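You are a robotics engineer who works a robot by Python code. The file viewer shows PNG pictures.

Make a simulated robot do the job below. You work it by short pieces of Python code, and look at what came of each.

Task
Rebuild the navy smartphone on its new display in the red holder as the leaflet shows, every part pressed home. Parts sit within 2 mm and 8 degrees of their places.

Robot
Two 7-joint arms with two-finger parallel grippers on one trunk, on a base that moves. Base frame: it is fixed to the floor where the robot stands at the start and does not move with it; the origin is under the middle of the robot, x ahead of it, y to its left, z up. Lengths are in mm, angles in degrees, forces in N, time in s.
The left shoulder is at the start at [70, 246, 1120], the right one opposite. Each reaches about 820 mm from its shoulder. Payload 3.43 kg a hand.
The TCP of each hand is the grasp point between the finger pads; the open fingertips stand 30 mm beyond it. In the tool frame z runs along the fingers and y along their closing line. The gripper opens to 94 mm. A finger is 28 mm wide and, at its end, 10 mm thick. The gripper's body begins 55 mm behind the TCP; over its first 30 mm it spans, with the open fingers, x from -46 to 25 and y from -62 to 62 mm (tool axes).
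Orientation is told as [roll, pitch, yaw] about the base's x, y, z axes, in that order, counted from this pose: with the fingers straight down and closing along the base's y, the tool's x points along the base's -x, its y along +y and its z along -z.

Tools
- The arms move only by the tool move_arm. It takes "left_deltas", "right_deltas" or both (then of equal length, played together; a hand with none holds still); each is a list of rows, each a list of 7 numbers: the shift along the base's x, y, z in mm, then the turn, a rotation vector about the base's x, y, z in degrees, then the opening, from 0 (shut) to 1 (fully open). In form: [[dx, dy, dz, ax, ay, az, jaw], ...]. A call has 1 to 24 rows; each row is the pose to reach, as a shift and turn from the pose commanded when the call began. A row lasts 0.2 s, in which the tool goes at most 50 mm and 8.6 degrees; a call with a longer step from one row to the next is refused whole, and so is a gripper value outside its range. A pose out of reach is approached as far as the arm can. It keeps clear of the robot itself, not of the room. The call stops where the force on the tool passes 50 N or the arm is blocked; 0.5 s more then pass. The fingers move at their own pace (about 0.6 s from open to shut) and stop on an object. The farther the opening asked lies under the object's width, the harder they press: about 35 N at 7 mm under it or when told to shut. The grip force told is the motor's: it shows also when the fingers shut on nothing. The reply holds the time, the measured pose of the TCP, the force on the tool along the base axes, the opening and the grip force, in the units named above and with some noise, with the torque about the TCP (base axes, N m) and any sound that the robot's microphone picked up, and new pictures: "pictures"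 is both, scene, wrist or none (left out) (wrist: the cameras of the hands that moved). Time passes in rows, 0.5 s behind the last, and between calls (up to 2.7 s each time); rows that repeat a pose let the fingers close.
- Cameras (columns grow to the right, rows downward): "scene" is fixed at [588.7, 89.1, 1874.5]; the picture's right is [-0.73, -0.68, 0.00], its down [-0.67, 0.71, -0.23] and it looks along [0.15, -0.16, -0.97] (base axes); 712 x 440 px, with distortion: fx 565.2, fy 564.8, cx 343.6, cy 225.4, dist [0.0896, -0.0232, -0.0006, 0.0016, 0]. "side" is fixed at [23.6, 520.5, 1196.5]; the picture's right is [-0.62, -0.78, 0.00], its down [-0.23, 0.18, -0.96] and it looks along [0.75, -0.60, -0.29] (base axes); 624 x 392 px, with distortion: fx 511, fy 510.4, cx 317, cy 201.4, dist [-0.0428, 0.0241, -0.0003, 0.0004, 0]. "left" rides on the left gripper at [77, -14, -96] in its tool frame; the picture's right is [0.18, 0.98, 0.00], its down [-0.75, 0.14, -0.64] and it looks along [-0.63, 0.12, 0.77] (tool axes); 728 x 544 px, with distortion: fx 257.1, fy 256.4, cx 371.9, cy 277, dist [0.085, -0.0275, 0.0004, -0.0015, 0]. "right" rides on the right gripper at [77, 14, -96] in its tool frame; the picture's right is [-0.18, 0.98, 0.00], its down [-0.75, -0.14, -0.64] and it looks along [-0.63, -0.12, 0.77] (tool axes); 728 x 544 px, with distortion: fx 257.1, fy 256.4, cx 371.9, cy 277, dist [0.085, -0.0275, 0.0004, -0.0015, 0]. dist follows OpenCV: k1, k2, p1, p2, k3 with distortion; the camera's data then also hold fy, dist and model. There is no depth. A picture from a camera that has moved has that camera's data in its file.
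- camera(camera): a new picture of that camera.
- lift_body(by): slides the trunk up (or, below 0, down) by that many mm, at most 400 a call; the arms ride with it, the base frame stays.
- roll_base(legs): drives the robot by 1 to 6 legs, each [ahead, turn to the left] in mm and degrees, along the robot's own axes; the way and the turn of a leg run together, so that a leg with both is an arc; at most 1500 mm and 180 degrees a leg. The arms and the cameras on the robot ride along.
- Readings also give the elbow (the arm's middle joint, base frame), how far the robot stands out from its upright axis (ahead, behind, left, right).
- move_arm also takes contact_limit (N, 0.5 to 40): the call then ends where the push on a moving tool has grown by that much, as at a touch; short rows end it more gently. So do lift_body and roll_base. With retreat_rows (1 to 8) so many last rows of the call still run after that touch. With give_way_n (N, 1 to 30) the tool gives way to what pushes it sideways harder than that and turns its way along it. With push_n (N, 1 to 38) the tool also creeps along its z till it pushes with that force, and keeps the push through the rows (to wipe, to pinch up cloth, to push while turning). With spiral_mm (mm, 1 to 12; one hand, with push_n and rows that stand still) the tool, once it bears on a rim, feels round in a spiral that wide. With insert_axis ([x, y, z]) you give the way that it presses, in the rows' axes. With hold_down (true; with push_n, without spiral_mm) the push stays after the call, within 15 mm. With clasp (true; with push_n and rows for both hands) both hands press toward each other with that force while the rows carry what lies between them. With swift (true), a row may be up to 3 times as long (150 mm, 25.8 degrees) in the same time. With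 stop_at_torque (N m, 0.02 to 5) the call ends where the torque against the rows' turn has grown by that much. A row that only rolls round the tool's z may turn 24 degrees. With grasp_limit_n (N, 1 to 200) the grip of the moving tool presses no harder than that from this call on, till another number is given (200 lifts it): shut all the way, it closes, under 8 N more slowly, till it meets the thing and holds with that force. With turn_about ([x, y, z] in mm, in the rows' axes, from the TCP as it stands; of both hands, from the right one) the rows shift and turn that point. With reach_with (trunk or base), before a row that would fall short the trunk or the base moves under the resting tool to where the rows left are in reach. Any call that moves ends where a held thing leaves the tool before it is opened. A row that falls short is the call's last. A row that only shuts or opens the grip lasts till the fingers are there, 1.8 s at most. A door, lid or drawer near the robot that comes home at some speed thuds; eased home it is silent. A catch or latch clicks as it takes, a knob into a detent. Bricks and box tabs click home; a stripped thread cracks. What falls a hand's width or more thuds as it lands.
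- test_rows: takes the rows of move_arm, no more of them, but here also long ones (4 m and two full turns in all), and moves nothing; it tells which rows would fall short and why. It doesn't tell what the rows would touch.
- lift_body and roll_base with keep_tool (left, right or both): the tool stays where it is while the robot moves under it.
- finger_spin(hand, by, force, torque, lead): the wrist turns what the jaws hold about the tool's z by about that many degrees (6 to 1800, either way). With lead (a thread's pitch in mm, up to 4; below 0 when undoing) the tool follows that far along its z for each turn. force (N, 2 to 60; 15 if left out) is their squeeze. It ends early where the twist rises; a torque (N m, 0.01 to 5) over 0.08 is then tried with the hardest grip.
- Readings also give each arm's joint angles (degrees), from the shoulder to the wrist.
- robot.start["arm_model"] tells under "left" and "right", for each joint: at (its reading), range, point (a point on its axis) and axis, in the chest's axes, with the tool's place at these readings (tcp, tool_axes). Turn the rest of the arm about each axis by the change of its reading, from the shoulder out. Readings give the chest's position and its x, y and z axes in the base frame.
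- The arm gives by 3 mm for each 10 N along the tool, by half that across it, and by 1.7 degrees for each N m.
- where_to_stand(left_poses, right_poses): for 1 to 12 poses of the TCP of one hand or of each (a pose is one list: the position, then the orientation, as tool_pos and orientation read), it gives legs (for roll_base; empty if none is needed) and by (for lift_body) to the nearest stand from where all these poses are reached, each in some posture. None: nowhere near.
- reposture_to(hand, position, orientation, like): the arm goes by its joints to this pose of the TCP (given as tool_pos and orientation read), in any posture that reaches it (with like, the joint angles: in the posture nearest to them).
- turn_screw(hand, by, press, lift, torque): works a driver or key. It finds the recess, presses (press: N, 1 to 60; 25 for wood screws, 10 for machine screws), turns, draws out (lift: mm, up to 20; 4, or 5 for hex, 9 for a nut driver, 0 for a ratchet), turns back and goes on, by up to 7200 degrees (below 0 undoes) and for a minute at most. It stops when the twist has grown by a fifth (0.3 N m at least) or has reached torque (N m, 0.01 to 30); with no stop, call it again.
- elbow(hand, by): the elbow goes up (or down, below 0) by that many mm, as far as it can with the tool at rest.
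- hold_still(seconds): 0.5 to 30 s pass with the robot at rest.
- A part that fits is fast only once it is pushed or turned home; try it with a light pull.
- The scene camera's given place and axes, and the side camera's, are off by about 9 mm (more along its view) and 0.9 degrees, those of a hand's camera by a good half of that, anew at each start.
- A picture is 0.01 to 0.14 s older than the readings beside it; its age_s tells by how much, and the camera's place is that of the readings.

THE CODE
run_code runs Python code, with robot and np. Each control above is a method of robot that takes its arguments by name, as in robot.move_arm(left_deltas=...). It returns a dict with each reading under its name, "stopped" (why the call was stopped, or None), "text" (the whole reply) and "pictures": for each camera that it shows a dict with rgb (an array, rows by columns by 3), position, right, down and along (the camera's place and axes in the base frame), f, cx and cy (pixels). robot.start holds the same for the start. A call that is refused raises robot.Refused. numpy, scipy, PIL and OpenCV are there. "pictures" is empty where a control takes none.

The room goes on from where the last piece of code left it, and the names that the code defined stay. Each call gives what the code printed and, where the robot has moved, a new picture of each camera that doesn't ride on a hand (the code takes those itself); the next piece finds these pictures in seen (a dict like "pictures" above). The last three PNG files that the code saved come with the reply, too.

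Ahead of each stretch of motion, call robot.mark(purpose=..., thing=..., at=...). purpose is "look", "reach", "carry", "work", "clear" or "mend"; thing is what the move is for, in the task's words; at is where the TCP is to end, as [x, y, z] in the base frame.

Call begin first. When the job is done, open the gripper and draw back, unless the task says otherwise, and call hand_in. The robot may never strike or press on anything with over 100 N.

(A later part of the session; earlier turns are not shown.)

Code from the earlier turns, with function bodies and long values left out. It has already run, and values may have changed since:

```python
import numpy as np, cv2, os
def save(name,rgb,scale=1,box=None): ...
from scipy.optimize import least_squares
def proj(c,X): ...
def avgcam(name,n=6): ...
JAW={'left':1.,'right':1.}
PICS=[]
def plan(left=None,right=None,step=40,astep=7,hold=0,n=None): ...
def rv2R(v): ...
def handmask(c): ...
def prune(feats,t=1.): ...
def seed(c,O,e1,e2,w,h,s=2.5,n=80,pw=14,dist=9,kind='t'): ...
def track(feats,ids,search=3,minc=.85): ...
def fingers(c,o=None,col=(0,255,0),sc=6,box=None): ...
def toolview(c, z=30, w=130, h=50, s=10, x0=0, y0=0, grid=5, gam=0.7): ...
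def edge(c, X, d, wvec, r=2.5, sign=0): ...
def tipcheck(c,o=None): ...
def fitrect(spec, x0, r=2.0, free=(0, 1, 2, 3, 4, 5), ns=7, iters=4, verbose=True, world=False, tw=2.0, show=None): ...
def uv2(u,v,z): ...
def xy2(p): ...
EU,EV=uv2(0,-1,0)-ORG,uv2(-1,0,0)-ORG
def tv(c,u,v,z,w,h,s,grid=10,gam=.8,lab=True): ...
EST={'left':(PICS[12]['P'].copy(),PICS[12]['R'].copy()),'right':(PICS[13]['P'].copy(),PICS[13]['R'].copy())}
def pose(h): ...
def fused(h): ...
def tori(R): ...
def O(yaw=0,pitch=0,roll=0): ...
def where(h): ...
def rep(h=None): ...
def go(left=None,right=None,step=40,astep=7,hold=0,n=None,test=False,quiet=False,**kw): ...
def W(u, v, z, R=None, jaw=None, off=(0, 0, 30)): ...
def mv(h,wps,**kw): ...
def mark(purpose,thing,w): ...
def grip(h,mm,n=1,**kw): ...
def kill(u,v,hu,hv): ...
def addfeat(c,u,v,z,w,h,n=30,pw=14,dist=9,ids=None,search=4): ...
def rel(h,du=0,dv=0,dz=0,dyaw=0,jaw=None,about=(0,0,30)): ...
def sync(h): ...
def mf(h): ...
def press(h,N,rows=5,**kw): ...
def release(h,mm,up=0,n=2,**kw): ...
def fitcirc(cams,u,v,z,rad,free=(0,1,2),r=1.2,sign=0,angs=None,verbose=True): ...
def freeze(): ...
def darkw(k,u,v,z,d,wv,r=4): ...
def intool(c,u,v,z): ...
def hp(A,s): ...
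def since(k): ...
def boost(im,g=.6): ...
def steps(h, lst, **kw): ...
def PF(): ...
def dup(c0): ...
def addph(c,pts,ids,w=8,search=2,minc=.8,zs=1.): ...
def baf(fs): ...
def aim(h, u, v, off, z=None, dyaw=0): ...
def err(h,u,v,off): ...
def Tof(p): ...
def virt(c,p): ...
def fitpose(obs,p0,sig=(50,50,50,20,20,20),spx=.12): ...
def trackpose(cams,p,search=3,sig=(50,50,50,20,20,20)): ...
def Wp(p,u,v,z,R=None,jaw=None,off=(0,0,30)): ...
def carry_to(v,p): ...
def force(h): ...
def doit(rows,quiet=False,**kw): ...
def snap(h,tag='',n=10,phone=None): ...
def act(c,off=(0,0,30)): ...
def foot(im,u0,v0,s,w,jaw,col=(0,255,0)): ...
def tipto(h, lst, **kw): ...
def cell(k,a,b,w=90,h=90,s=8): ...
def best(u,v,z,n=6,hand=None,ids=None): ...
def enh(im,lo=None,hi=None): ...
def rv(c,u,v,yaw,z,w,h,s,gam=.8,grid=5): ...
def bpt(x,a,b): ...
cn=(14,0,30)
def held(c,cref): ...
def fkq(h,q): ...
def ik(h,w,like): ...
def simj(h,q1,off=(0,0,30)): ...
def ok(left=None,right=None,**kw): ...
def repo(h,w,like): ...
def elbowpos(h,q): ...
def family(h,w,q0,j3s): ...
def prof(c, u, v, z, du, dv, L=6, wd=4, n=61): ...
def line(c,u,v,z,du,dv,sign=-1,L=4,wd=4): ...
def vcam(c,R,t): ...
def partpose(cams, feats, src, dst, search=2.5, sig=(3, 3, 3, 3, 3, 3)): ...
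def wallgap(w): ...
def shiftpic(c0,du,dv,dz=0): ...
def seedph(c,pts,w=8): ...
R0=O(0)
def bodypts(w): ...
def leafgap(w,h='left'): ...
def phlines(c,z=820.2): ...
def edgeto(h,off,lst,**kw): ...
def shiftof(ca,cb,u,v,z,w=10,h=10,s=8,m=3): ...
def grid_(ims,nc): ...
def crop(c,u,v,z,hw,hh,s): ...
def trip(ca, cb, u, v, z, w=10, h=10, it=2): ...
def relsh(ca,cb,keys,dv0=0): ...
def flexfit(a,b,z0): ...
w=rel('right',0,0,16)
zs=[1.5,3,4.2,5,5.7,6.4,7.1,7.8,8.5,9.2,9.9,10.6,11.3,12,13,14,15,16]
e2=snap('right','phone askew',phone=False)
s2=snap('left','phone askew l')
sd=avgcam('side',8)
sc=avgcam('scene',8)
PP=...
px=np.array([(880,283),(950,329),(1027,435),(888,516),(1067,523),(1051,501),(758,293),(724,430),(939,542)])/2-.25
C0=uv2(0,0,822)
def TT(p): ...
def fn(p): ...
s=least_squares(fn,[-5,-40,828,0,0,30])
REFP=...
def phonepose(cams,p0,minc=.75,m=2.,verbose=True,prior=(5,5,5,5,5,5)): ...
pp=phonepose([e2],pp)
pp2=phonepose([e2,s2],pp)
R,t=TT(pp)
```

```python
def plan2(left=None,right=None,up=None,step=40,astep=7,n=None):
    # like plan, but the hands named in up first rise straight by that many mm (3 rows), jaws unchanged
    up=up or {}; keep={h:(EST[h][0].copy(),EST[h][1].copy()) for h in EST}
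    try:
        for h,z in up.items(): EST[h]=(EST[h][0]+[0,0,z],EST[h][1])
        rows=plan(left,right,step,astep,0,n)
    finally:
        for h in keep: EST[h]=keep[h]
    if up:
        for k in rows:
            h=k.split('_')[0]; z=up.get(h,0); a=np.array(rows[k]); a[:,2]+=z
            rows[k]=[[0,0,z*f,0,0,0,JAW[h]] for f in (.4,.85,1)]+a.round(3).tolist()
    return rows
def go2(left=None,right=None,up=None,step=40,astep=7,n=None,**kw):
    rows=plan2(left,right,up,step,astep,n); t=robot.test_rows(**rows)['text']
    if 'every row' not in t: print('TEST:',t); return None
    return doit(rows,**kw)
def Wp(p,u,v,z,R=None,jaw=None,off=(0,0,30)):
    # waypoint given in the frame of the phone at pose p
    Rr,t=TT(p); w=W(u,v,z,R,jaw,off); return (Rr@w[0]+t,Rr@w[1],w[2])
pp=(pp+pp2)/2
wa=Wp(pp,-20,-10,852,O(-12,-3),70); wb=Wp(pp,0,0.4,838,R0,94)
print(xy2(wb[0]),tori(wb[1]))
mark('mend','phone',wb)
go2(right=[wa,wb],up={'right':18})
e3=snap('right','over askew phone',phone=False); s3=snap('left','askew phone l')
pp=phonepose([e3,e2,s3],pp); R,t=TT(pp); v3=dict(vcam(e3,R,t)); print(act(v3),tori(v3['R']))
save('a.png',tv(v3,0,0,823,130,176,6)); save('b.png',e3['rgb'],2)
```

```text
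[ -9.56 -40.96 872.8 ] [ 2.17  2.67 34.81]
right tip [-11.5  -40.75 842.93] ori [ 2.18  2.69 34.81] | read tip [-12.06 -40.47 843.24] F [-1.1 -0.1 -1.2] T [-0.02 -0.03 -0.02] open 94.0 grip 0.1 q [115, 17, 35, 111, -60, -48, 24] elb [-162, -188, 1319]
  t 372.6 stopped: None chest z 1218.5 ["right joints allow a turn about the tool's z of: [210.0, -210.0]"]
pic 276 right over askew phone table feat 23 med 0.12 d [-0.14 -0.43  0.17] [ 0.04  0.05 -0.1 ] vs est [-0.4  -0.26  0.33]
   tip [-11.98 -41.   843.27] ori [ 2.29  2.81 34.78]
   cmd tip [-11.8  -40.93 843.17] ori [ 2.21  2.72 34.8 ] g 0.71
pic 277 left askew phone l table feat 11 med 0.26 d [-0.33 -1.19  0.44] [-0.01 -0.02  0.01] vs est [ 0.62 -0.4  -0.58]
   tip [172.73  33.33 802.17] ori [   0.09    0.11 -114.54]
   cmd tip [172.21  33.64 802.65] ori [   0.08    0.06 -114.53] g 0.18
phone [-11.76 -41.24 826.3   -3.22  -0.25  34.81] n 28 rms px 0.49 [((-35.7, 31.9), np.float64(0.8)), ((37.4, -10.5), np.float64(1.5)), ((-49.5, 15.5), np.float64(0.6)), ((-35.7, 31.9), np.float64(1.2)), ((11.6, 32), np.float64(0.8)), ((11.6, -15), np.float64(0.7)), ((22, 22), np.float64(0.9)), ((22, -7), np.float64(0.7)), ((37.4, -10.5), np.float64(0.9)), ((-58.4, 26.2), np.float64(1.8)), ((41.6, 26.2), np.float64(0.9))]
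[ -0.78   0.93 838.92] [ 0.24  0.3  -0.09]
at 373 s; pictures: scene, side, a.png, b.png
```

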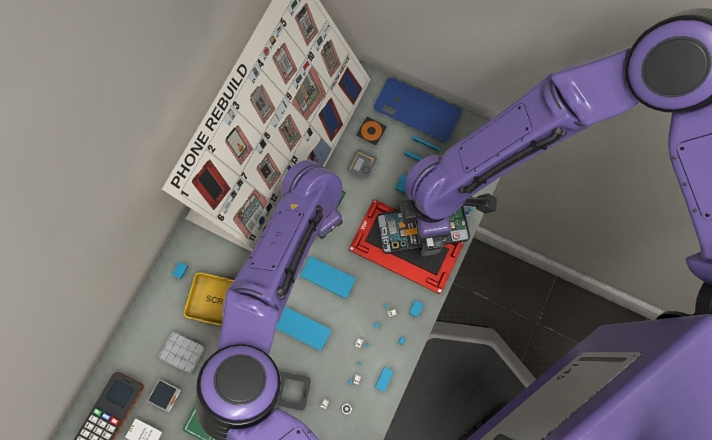

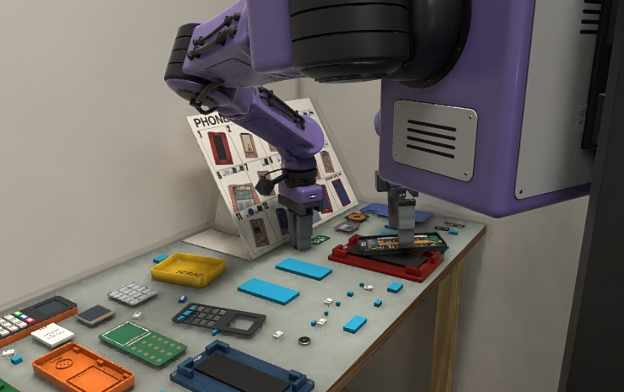

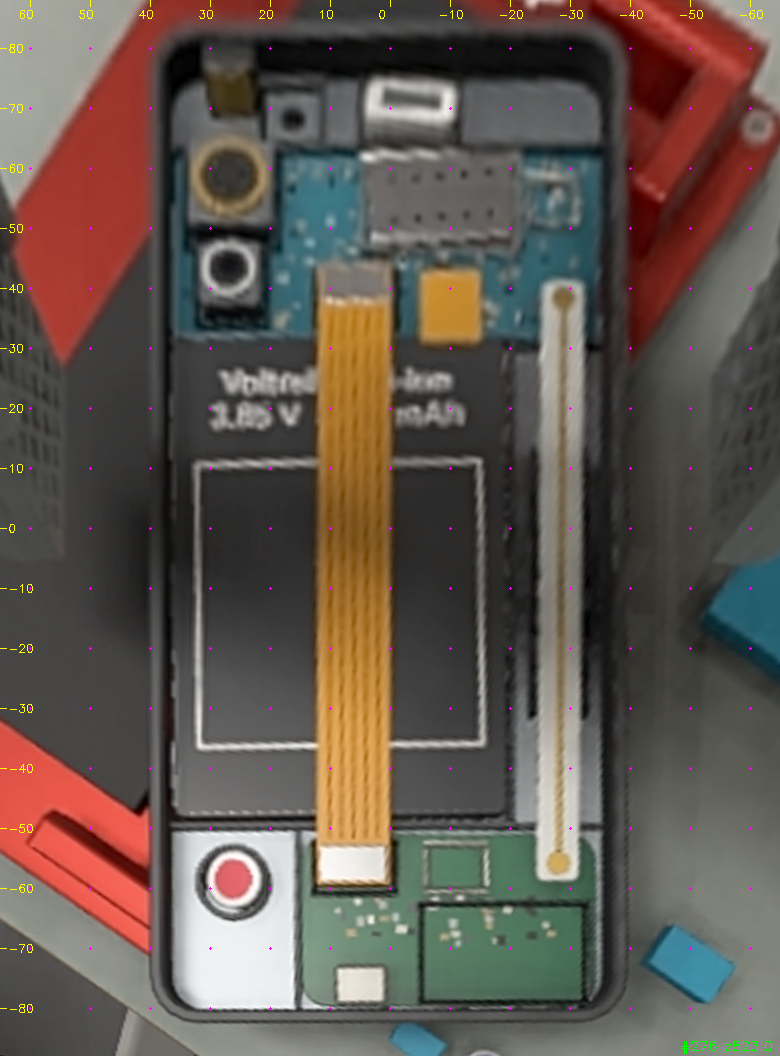

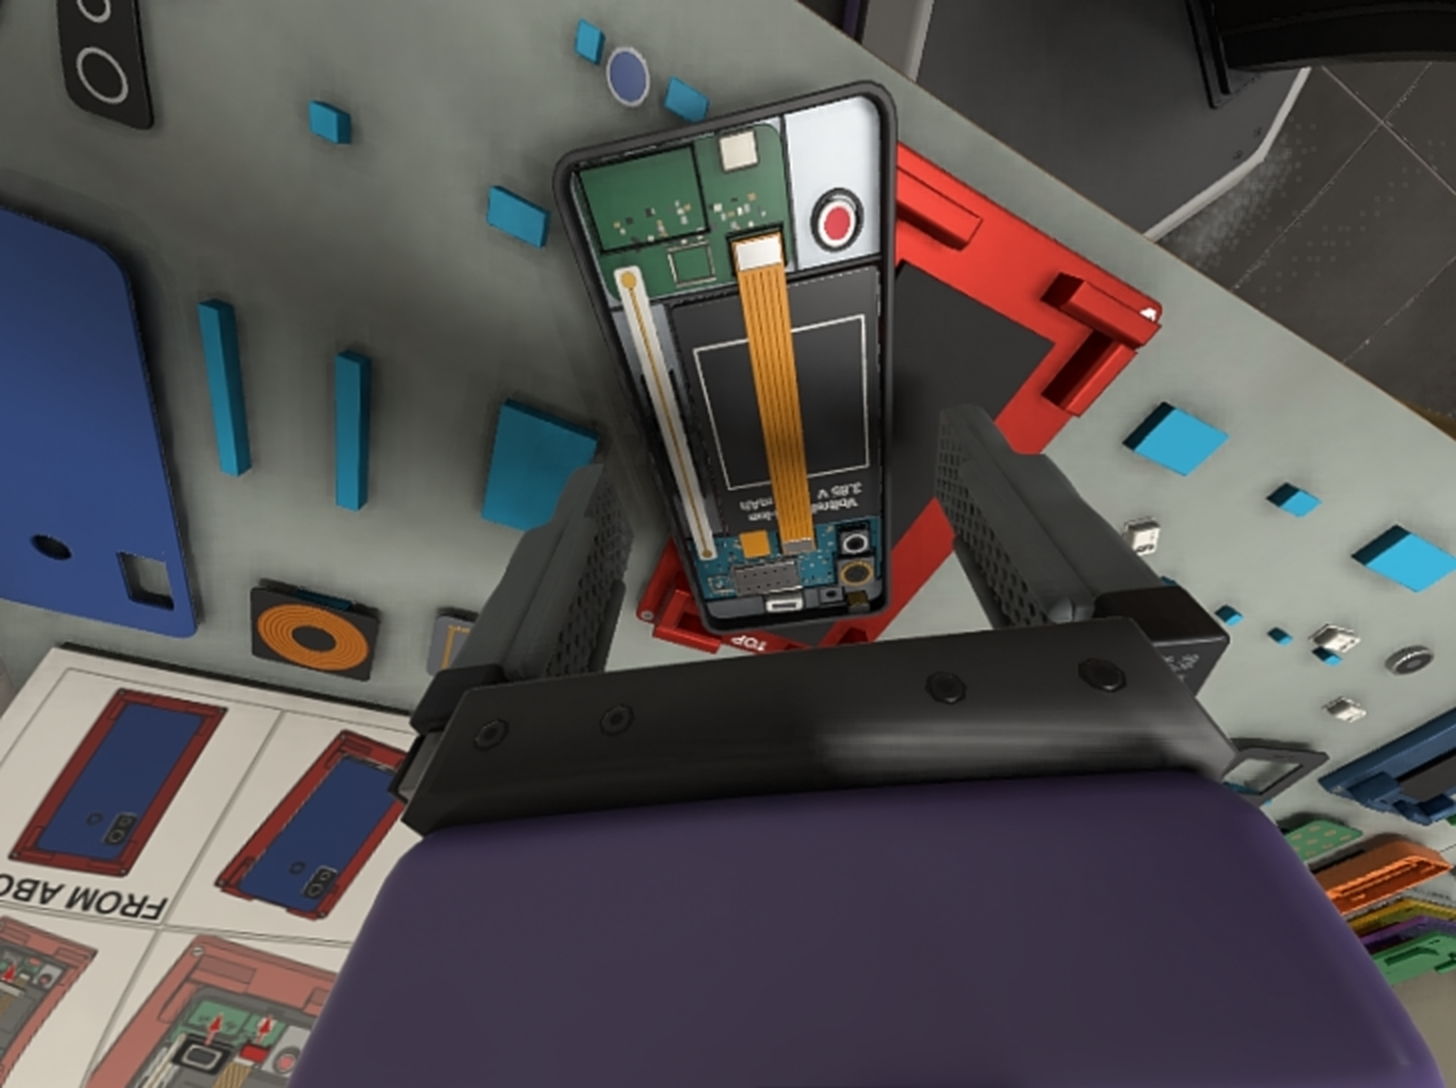

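```python
xo=fitrect([(v3,'L',-60,60,0),(v3,'R',-60,20,0),(v3,'B',-25,25,0),(v3,'T',-25,15,0)],[-.6,.4,0,81.5,38.65,826.4],free=(0,1,2,3,4))
wg=Wp(pp,-.6,xo[1],813.2,O(xo[2]),86); mark('mend','phone',wg)
go(right=[Wp(pp,-.6,xo[1],828,O(xo[2]),90),wg],step=12,contact_limit=6)
e4=snap('right','around askew phone',phone=False); v4=dict(vcam(e4,R,t)); print(act(v4),tori(v4['R']))
```

```text
u -0.68 v 0.33 yaw 0.94 L 158.11 W 72.40 z 826.40 | 276L 0.02~0.46 276R -0.07~0.24 276B 0.07~0.55 276T -0.01~0.13
right tip [-13.01 -41.3  817.63] ori [ 2.12  2.45 35.77] | read tip [-13.86 -41.7  818.45] F [0.3 0.2 0.4] T [-0.03  0.02  0.  ] open 84.9 grip 0.0 q [112, 16, 33, 109, -64, -45, 24] elb [-152, -184, 1299]
  t 374.7 stopped: None chest z 1221.1 ["right joints allow a turn about the tool's z of: [210.0, -200.0]"]
pic 278 right around askew phone table feat 10 med 0.15 d [ 0.24  0.34 -0.57] [ 0.01  0.03 -0.  ] vs est [-0.3  -0.42 -0.33]
   tip [-13.34 -41.58 817.3 ] ori [ 2.37  2.34 35.6 ]
   cmd tip [-13.15 -41.44 817.48] ori [ 2.19  2.41 35.72] g 0.44
[ -1.1    0.3  812.92] [ 0.29 -0.14  0.76]
at 375 s; pictures: scene, side
```

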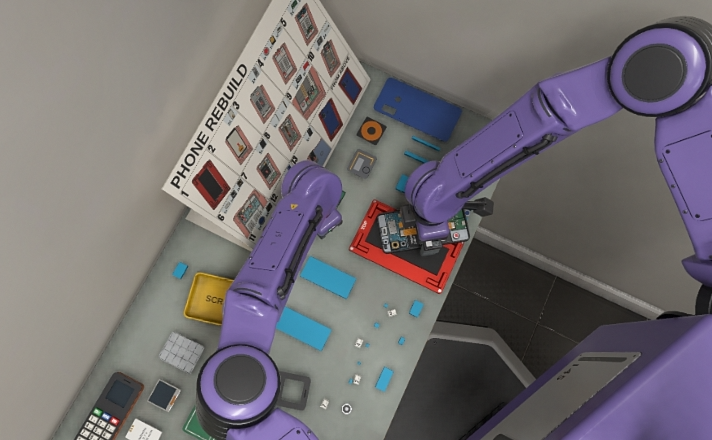

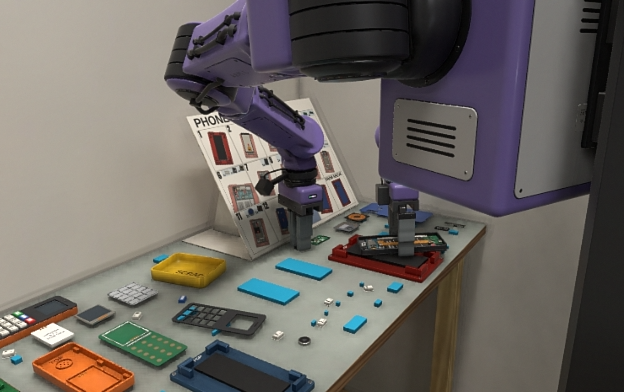

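```python
w=rel('right',0,0,0,dyaw=-.8,jaw=79); mark('mend','phone',w)
go(right=[w],n=1,quiet=True) if False else None
rows=plan(right=[w],n=1)['right_deltas']; rows=rows+[rows[0][:6]+[0.]]
doit({'right_deltas':rows},grasp_limit_n=22)
e5=snap('right','phone gripped 2',phone=False); pp=phonepose([e5],pp,prior=(1,1,1,1,1,1)); R,t=TT(pp); v5=dict(vcam(e5,R,t)); print(act(v5),tori(v5['R']))
```

```text
right tip [-13.13 -41.45 817.54] ori [ 2.16  2.41 34.95] | read tip [-12.87 -41.45 818.64] F [ 0.  -0.3  0.4] T [-0.02  0.01  0.  ] open 77.4 grip 20.9 q [112, 15, 33, 109, -64, -45, 25] elb [-150, -184, 1300]
  t 375.9 stopped: None chest z 1221.0 ["right joints allow a turn about the tool's z of: [210.0, -210.0]"]
pic 279 right phone gripped 2 table feat 11 med 0.13 d [-0.04 -0.17 -1.14] [-0.01  0.06 -0.06] vs est [ 0.22 -0.25 -0.29]
   tip [-12.85 -41.83 817.25] ori [ 1.9   2.44 35.14]
   cmd tip [-13.04 -41.57 817.45] ori [ 2.08  2.42 35.  ] g 0.31
phone [-11.65 -41.81 826.79  -3.07   0.26  34.62] n 12 rms px 0.38 [((-35.7, 31.9), np.float64(0.6)), ((37.4, -10.5), np.float64(1.6))]
[ -0.55   0.41 812.41] [ 0.35 -0.22  0.48]
at 376 s; pictures: scene, side
```

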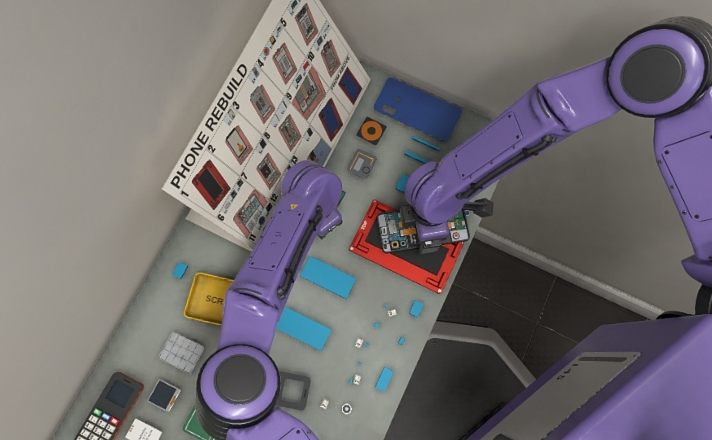

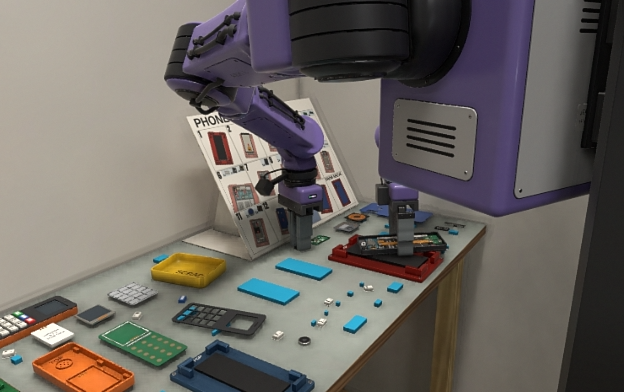

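```python
w=rel('right',0,0,14); mark('mend','phone',w)
r=steps('right',[(0,0,1.5,0),(0,0,4,0),(0,0,8,0),(0,0,12,0),(0,0,14,0),(0,0,14,0),(0,0,14,0)]); print(mf('right'))
e6=snap('right','phone lifted',phone=False); s6=snap('left','phone lifted l')
sd=avgcam('side',8)
save('c.png',cv2.resize(sd['rgb'][200:300,310:490],None,fx=7,fy=7,interpolation=cv2.INTER_CUBIC)); save('a.png',s6['rgb'],4,(0,180,380,400))
```

```text
right tip [-13.   -41.61 831.45] ori [ 2.05  2.41 35.02] | read tip [-12.08 -42.5  831.6 ] F [ 0.1 -0.3 -1. ] T [ 0.01 -0.01  0.01] open 77.4 grip 20.4 q [114, 17, 34, 110, -63, -47, 25] elb [-159, -189, 1308]
  t 377.4 stopped: None chest z 1219.2 ["right joints allow a turn about the tool's z of: [210.0, -210.0]"]
[-0.02  0.09 -1.32]
pic 280 right phone lifted table feat 18 med 0.11 d [-0.45  0.74 -0.07] [-0.03  0.05  0.  ] vs est [ 0.62 -0.02 -0.19]
   tip [-12.34 -41.74 831.26] ori [ 1.84  2.46 35.14]
   cmd tip [-12.83 -41.65 831.4 ] ori [ 1.99  2.43 35.05] g 0.26
pic 281 left phone lifted l table feat 11 med 0.28 d [-0.73  0.29 -0.53] [-0. -0.  0.] vs est [ 0.62 -0.32 -0.7 ]
   tip [172.84  33.33 801.96] ori [   0.09    0.1  -114.55]
   cmd tip [172.31  33.59 802.55] ori [   0.08    0.07 -114.53] g 0.15
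at 377 s; pictures: scene, side, c.png, a.png
```

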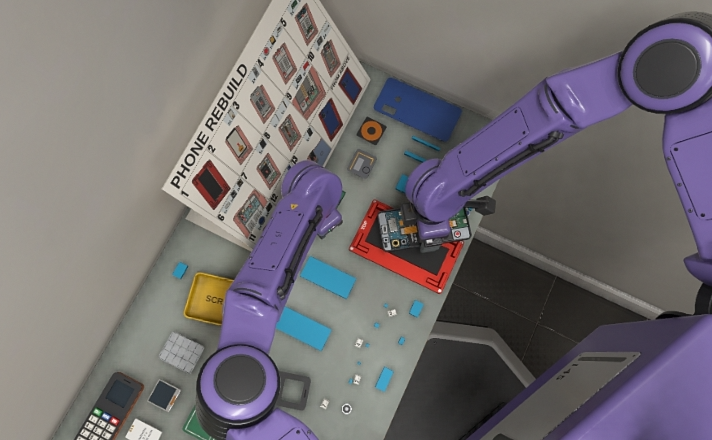

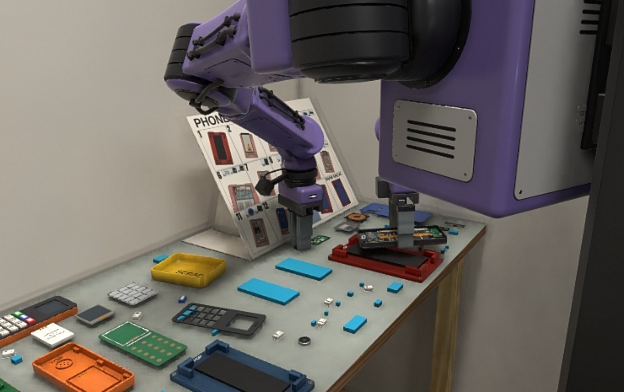

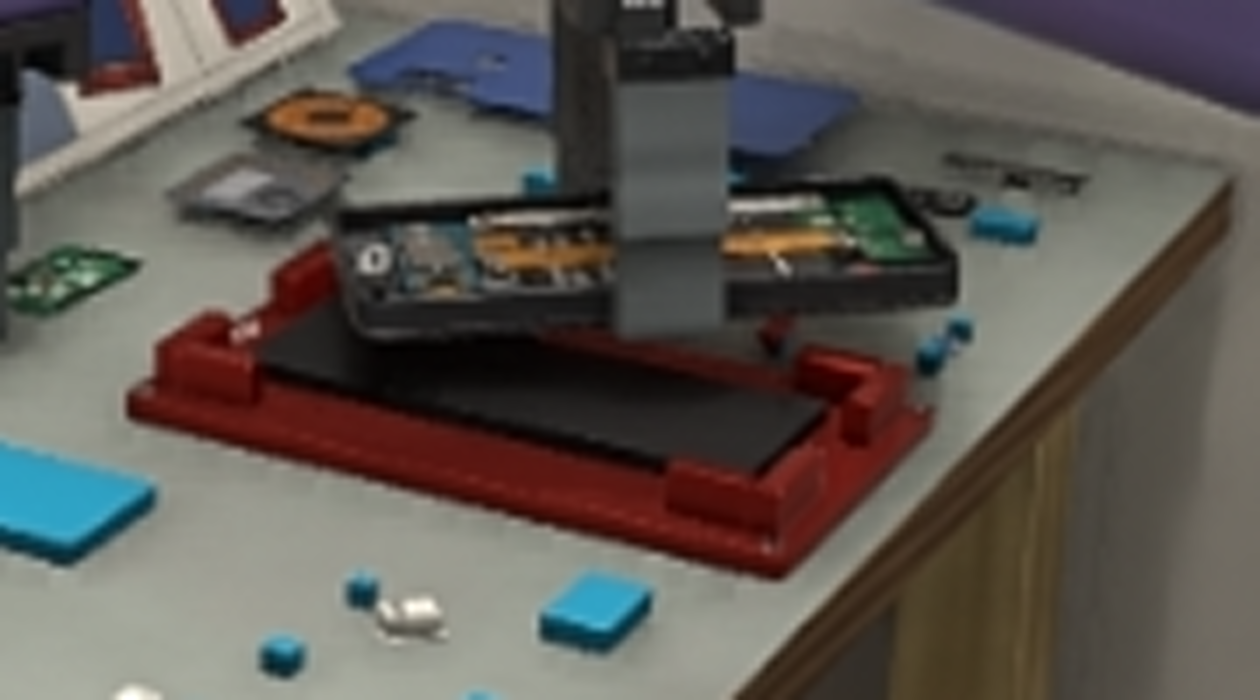

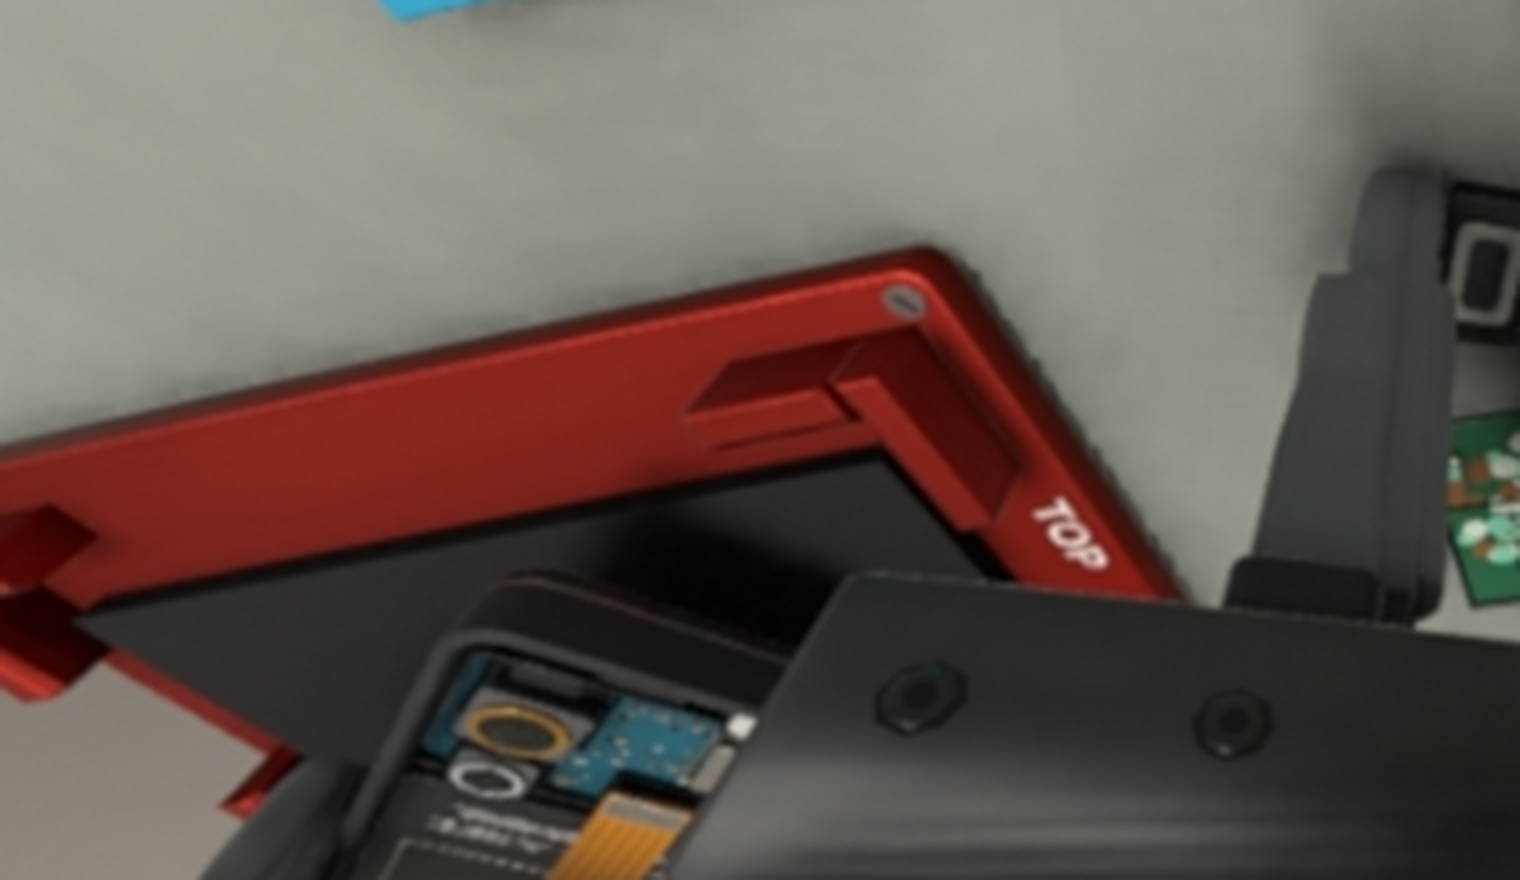

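```python
w=W(0,0,826.5,O(.25,-.1,.2)); mark('mend','phone',w)
go2(right=[W(-3,-12,831,O(9,.6,.6)),w],step=14,astep=5)
e7=snap('right','phone over nest 2',phone=False); s7=snap('left','phone over nest 2 l'); print(act(e7),tori(e7['R']))
p7=phonepose([e7,s7],[.6,-.4,836,0,0,0])
save('a.png',grid_([tv(e7,0,0,823,130,190,5.5),tv(e7,0,0,840.6,130,190,5.5)],2))
```

```text
right tip [ -0.01  -0.11 826.48] ori [ 0.22 -0.08  0.24] | read tip [ -0.11  -0.6  826.37] F [-0.5  1.1 -0.7] T [-0.02 -0.04  0.  ] open 77.4 grip 20.6 q [117, 4, 31, 110, -61, -36, 62] elb [-130, -132, 1326]
  t 379.8 stopped: None chest z 1219.7 ["right joints allow a turn about the tool's z of: [140.0, -250.0]"]
pic 282 right phone over nest 2 table feat 10 med 0.39 d [-0.27  0.55 -0.1 ] [-0.01 -0.01 -0.05] vs est [-0.42  0.2  -0.52]
   tip [ -0.51   0.16 825.95] ori [0.38 0.05 0.13]
   cmd tip [ -0.32   0.04 826.13] ori [ 0.27 -0.04  0.21] g 0.67
pic 283 left phone over nest 2 l table feat 11 med 0.26 d [-0.38  0.32 -0.32] [-0.01 -0.01  0.04] vs est [ 0.49 -0.32 -0.46]
   tip [172.8   33.28 802.09] ori [   0.08    0.09 -114.56]
   cmd tip [172.37  33.55 802.49] ori [   0.08    0.08 -114.54] g 0.13
[ -0.51   0.16 825.95] [0.38 0.05 0.13]
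phone [  0.08  -0.32 835.55  -0.15   0.26  -0.4 ] n 20 rms px 0.39 [((-35.7, 31.9), np.float64(0.8)), ((37.4, -10.5), np.float64(1.7)), ((11.6, 32), np.float64(1.1))]
at 380 s; pictures: scene, side, a.png
```

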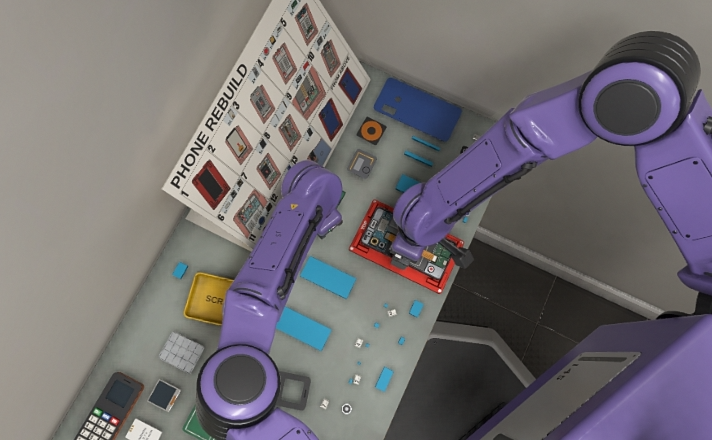

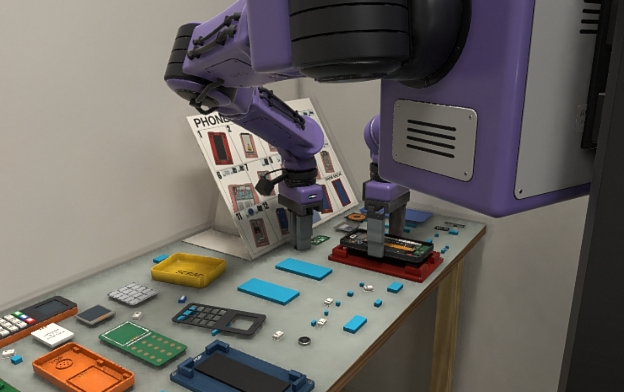

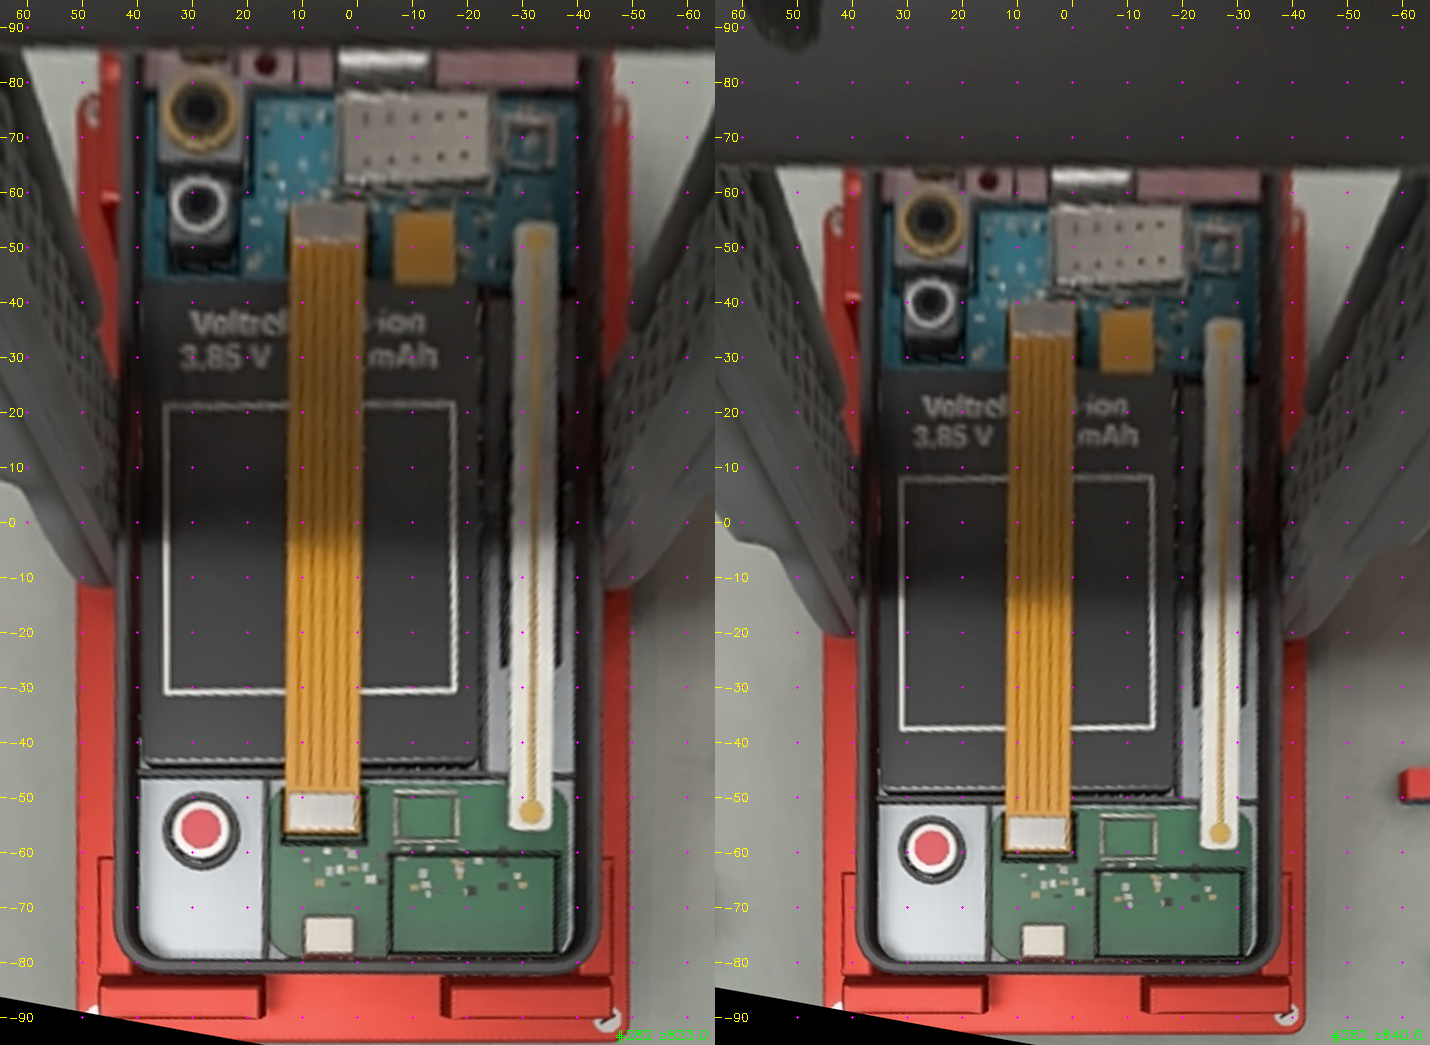

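```python
w=W(0,0,811.2,O(.05,-.15,.15)); mark('mend','phone',w)
go(right=[W(0,0,823,O(.05,-.15,.15)),w],n=9,contact_limit=5)
e8=snap('right','phone down 2',phone=False); print(act(e8),tori(e8['R'])); s8=snap('left','phone down 2 l')
p8=phonepose([e8,s8],[.6,-.4,822,0,0,-.4])
```

```text
right tip [  0.99  -0.66 814.26] ori [0.35 0.01 0.2 ] | read tip [  0.96  -0.64 814.26] F [-1.5  0.3  0.3] T [-0.01  0.    0.  ] open 77.4 grip 20.9 q [115, 2, 30, 108, -62, -34, 62] elb [-124, -125, 1318]
  t 382.2 stopped: stopped in row 9 (right hand): the force on the tool changed by as much as was asked; the commanded pose now lies on the row's line, as far along as the tool got chest z 1219.7 ["right joints allow a turn about the tool's z of: [130.0, -250.0]", "stopped in row 9 (right hand): the force on the tool changed by as much as was asked; the commanded pose now lies on the row's line, as far along as the tool got"]
pic 284 right phone down 2 table feat 6 med 0.35 d [-0.52  0.41 -0.51] [-0.02 -0.01 -0.03] vs est [-0.69  0.56 -0.8 ]
   tip [  0.25  -0.09 813.47] ori [0.37 0.09 0.18]
   cmd tip [  0.35  -0.15 813.54] ori [0.36 0.03 0.2 ] g 0.90
[  0.25  -0.09 813.47] [0.37 0.09 0.18]
pic 285 left phone down 2 l table feat 11 med 0.26 d [-0.22  0.5  -0.41] [ 0.   -0.01  0.02] vs est [ 0.4  -0.14 -0.46]
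   tip [172.77  33.41 802.03] ori [   0.08    0.07 -114.55]
   cmd tip [172.42  33.54 802.43] ori [   0.08    0.08 -114.54] g 0.12
phone [  0.76  -0.56 823.11   1.17  -0.14  -0.24] n 19 rms px 0.36 [((-35.7, 31.9), np.float64(0.6)), ((37.4, -10.5), np.float64(1.8)), ((11.6, 32), np.float64(0.8))]
at 382 s; pictures: scene, side
```

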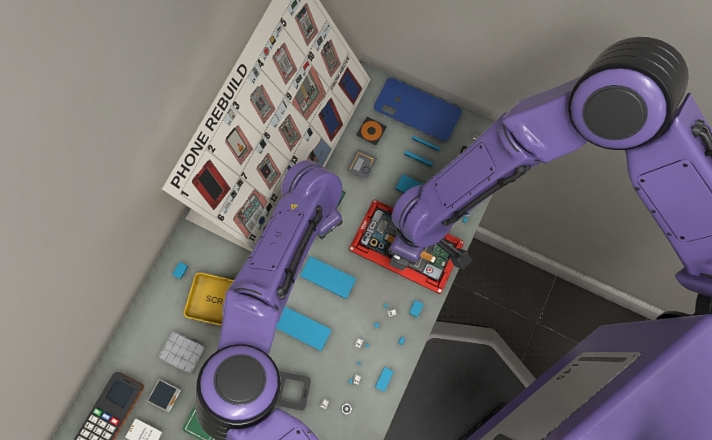

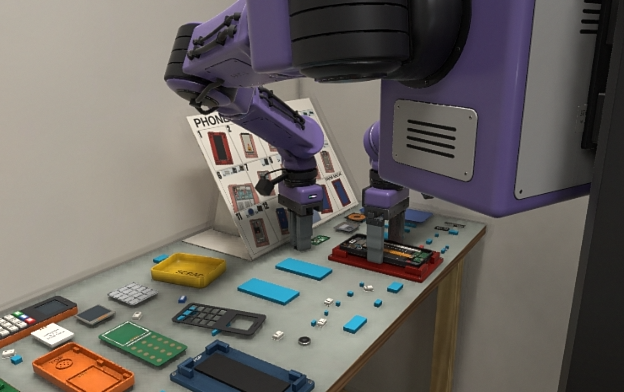

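```python
w=rel('right',-.7,0,-5.2); mark('mend','phone',w)
r=steps('right',[(-.7,0,0,0),(-.7,0,-1.3,0),(-.7,0,-2.6,0),(-.7,0,-3.9,0),(-.7,0,-5.2,0),(-.7,0,-5.2,0),(-.7,0,-5.2,0),(-.7,0,-5.2,0)]); print(mf('right'))
e9=snap('right','phone pressed 2',phone=False); print(act(e9),tori(e9['R'])); s9=snap('left','phone pressed 2 l')
p9=phonepose([e9,s9],p8)
save('a.png',grid_([crop(s9,70,10,822,110,50,7),crop(PICS[273],70,10,822,110,50,7)],1))
```

```text
right tip [ -0.29  -0.05 808.34] ori [0.36 0.03 0.2 ] | read tip [  0.09   0.81 811.91] F [-1.1 -0.6  9.3] T [-0.01  0.12  0.07] open 77.4 grip 20.7 q [115, 2, 30, 108, -62, -34, 62] elb [-124, -128, 1320]
  t 383.9 stopped: None chest z 1218.8 ["right joints allow a turn about the tool's z of: [130.0, -250.0]"]
[ 0.35 -1.81  8.4 ]
pic 286 right phone pressed 2 table feat 7 med 0.33 d [ 0.01 -0.25  0.05] [-0.02 -0.02 -0.05] vs est [0.37 0.46 3.62]
   tip [ -0.01   0.37 811.96] ori [0.28 0.23 0.17]
   cmd tip [ -0.21   0.03 808.34] ori [0.36 0.03 0.2 ] g 0.14
[ -0.01   0.37 811.96] [0.28 0.23 0.17]
pic 287 left phone pressed 2 l table feat 11 med 0.24 d [-0.34 -0.06 -0.25] [0.02 0.01 0.03] vs est [-0.07  0.11 -0.09]
   tip [172.37  33.63 802.35] ori [   0.13    0.06 -114.56]
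   cmd tip [172.42  33.54 802.43] ori [   0.1     0.07 -114.55] g 0.10
phone [  0.47  -0.1  821.88   0.07  -0.03  -0.16] n 20 rms px 0.36 [((37.4, -10.5), np.float64(1.7)), ((11.6, 32), np.float64(0.8))]
at 384 s; pictures: scene, side, a.png
```

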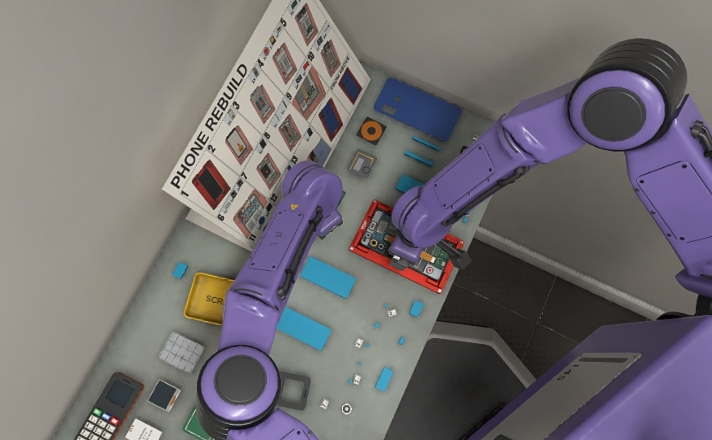

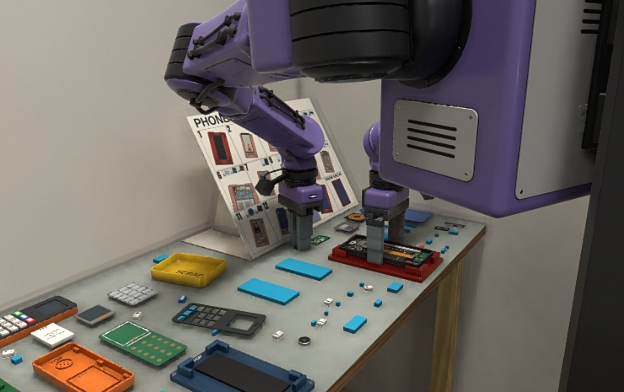

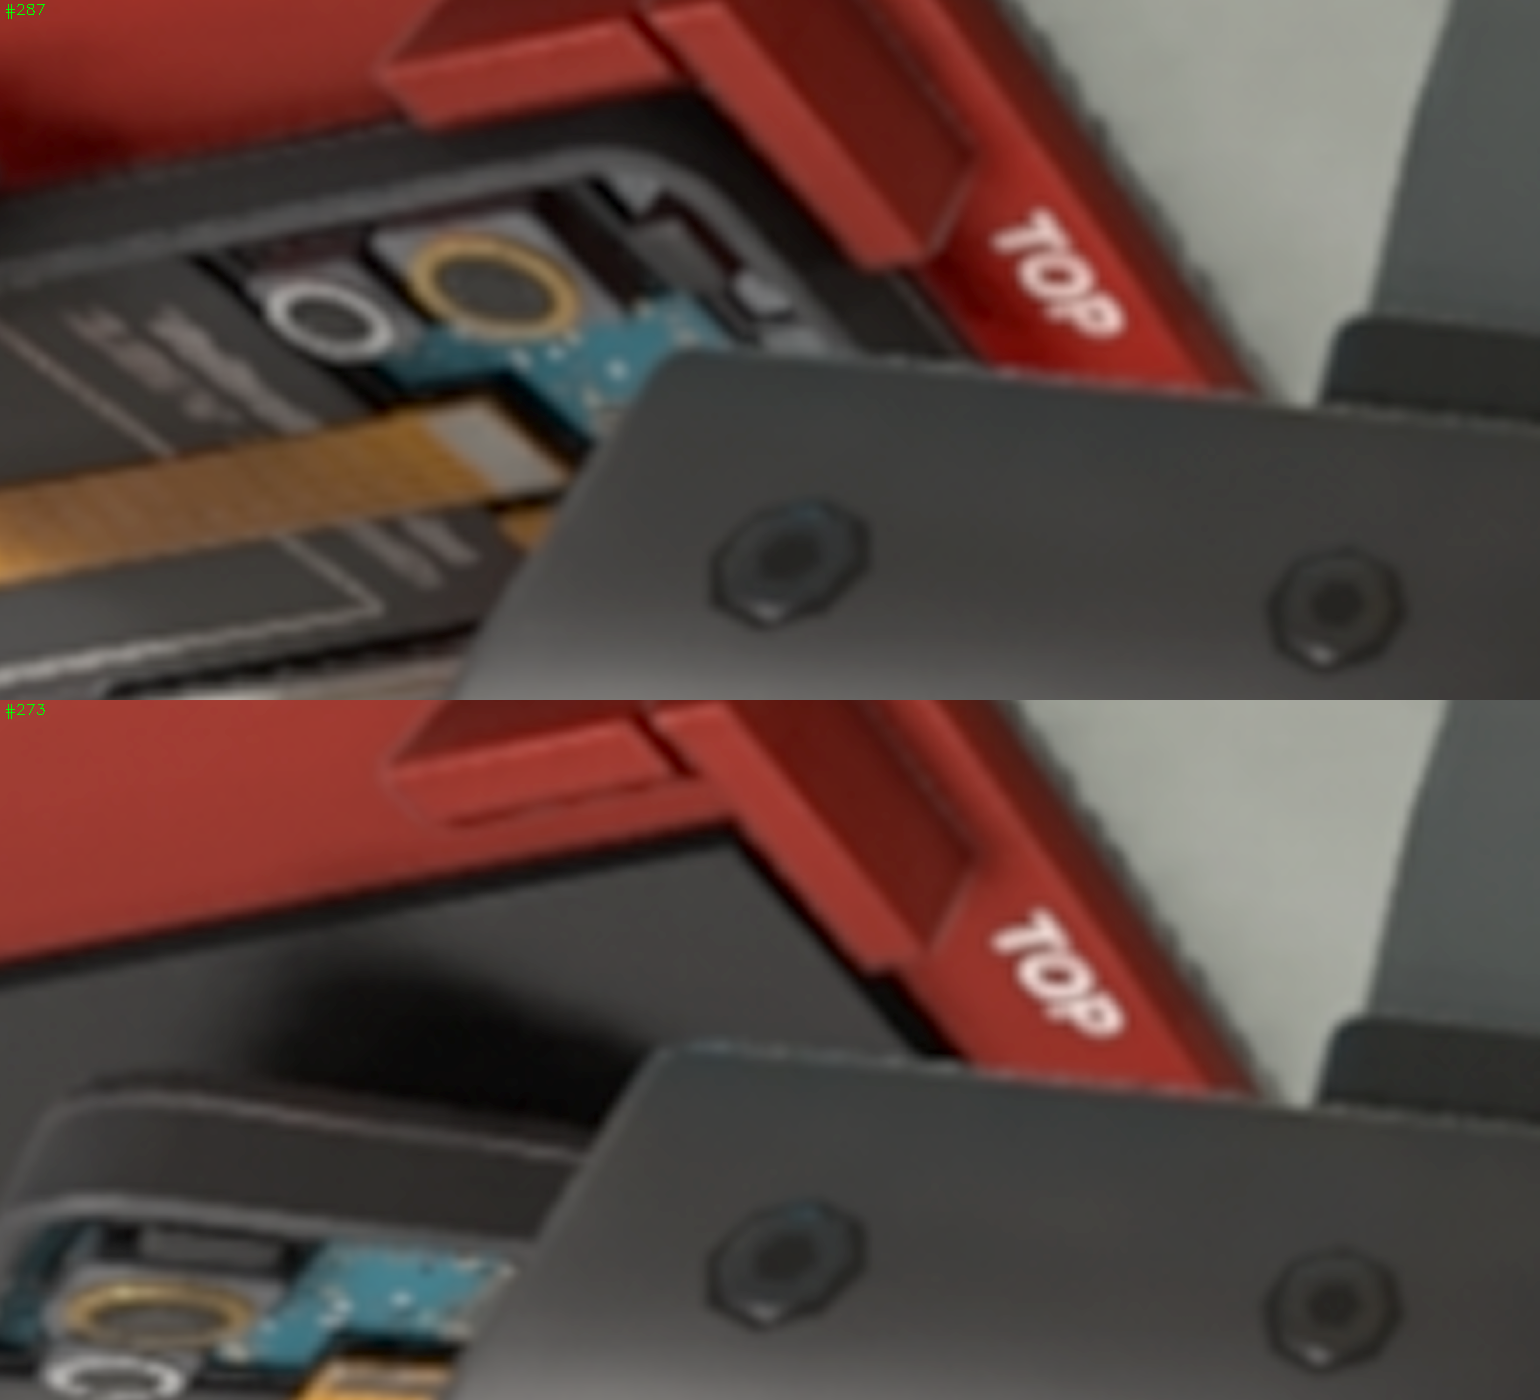

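```python
w=rel('right',0,0,34); mark('clear','phone',w)
r=steps('right',[(0,.2,2,0),(0,.3,3.5,0),(0,.3,3.5,0),(0,.3,3.5,88),(0,.3,3.5,88),(0,.3,12,90),(0,.3,24,90),(0,.3,34,90)])
e10=snap('right','phone home',phone=False); s10=snap('left','phone home l')
p10=phonepose([e10,s10],p9); R,t=TT(p10); v10=vcam(e10,R,t)
Q=dict(flexend=(-56,6.3,823.6,14,9),flexfar=(41,5.5,823.6,15,9),can=(56,-8.5,822.7,26,18),sfence=(56.5,-27.5,821.5,12,12),gold=(56.6,26.6,825.9,14,14),silver=(41.5,26.2,825.6,9,9),tab=(37.4,-10.5,823,13,14),coaxfar=(38.5,-28.5,822,9,9),coaxnear=(-55,-28.3,821.6,9,9),batTR=(11.6,-15,823.1,7,7),batTL=(11.6,32,823.1,7,7),batBR=(-35.7,-15.1,823.1,7,7),batBL=(-35.7,31.9,823.1,7,7),rib=(-49.5,15.5,820.8,7,7),railend=(-30,-28.5,821,14,6),usb=(-75.7,4.9,822.7,12,8),subdots=(-66,-18,820,22,8),motor=(-58.4,26.2,822,8,8),dots=(61,13,820.6,8,5))
for nm,q in Q.items(): print('%-9s'%nm,[shiftof(PICS[k],v10,*q) for k in ((249,267) if q[0]<-20 else (258,266))])
save('a.png',tv(v10,0,0,823,100,176,8))
```

```text
right tip [ -0.22   0.4  842.28] ori [0.34 0.01 0.19] | read tip [ -0.38   1.13 841.75] F [ 0.9 -0.7 -1.2] T [-0.05  0.02 -0.01] open 90.6 grip 0.0 q [120, 4, 32, 112, -58, -36, 62] elb [-134, -130, 1343]
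  t 386.5 stopped: None chest z 1217.6 ["right joints allow a turn about the tool's z of: [130.0, -250.0]"]
pic 288 right phone home table feat 13 med 0.27 d [ 0.03 -0.17  0.75] [-0.02 -0.01 -0.03] vs est [-0.22  0.52  0.19]
   tip [ -0.34   0.83 842.48] ori [ 0.17 -0.2   0.11]
   cmd tip [ -0.29   0.62 842.38] ori [ 0.29 -0.06  0.17] g 0.47
pic 289 left phone home l table feat 11 med 0.15 d [-0.76 -0.88  0.62] [-0.   -0.01 -0.01] vs est [ 0.44 -0.18 -0.35]
   tip [172.87  33.37 802.07] ori [   0.11    0.1  -114.54]
   cmd tip [172.46  33.53 802.39] ori [   0.1     0.08 -114.55] g 0.09
phone [  0.66  -0.03 821.85   0.22   0.1   -0.16] n 21 rms px 0.36 [((-35.7, 31.9), np.float64(0.8)), ((37.4, -10.5), np.float64(1.5)), ((41, 5.5), np.float64(0.8)), ((11.6, 32), np.float64(0.9))]
flexend   [[-0.09, -0.08, 0.97], [-0.64, 0.04, 0.87]]
flexfar   [[0.47, 0.12, 0.76], [-0.79, -0.19, 0.88]]
can       [[-0.05, -0.04, 0.38], [-0.83, 0.83, 0.5]]
sfence    [[-0.34, 0.38, 0.67], [-1.01, 0.71, 0.66]]
gold      [[-0.26, -0.06, 0.68], [-1.02, 0.58, 0.84]]
silver    [[0.04, 0.16, 0.94], [-0.89, 0.03, 0.93]]
tab       [[0.16, 0.13, 0.88], [-0.65, 0.32, 0.93]]
coaxfar   [[0.3, 0.02, 0.96], [-0.62, 0.27, 0.88]]
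coaxnear  [[-0.54, -0.1, 0.98], [-0.85, 0.4, 0.53]]
batTR     [[0.0, 0.12, 0.88], [-0.63, 0.37, 0.94]]
batTL     [[0.07, 0.05, 0.92], [-0.81, 0.12, 0.96]]
batBR     [[-0.09, 0.1, 0.97], [3.0, -2.87, 0.52]]
batBL     [[-0.25, 0.27, 0.94], [-0.83, 0.63, 0.92]]
rib       [[-0.15, -0.0, 0.89], [-0.84, -1.31, 0.66]]
railend   [[0.08, -0.0, 0.96], [-3.0, 3.0, 0.62]]
usb       [[-0.35, 0.04, 0.99], [-1.04, 0.39, 0.91]]
subdots   [[-0.43, -0.09, 0.96], [-1.16, 0.2, 0.93]]
motor     [[0.03, 0.04, 0.94], [-0.63, 0.67, 0.73]]
dots      [[-0.03, 0.15, 0.77], [-1.28, 0.19, 0.83]]
at 387 s; pictures: scene, side, a.png
```

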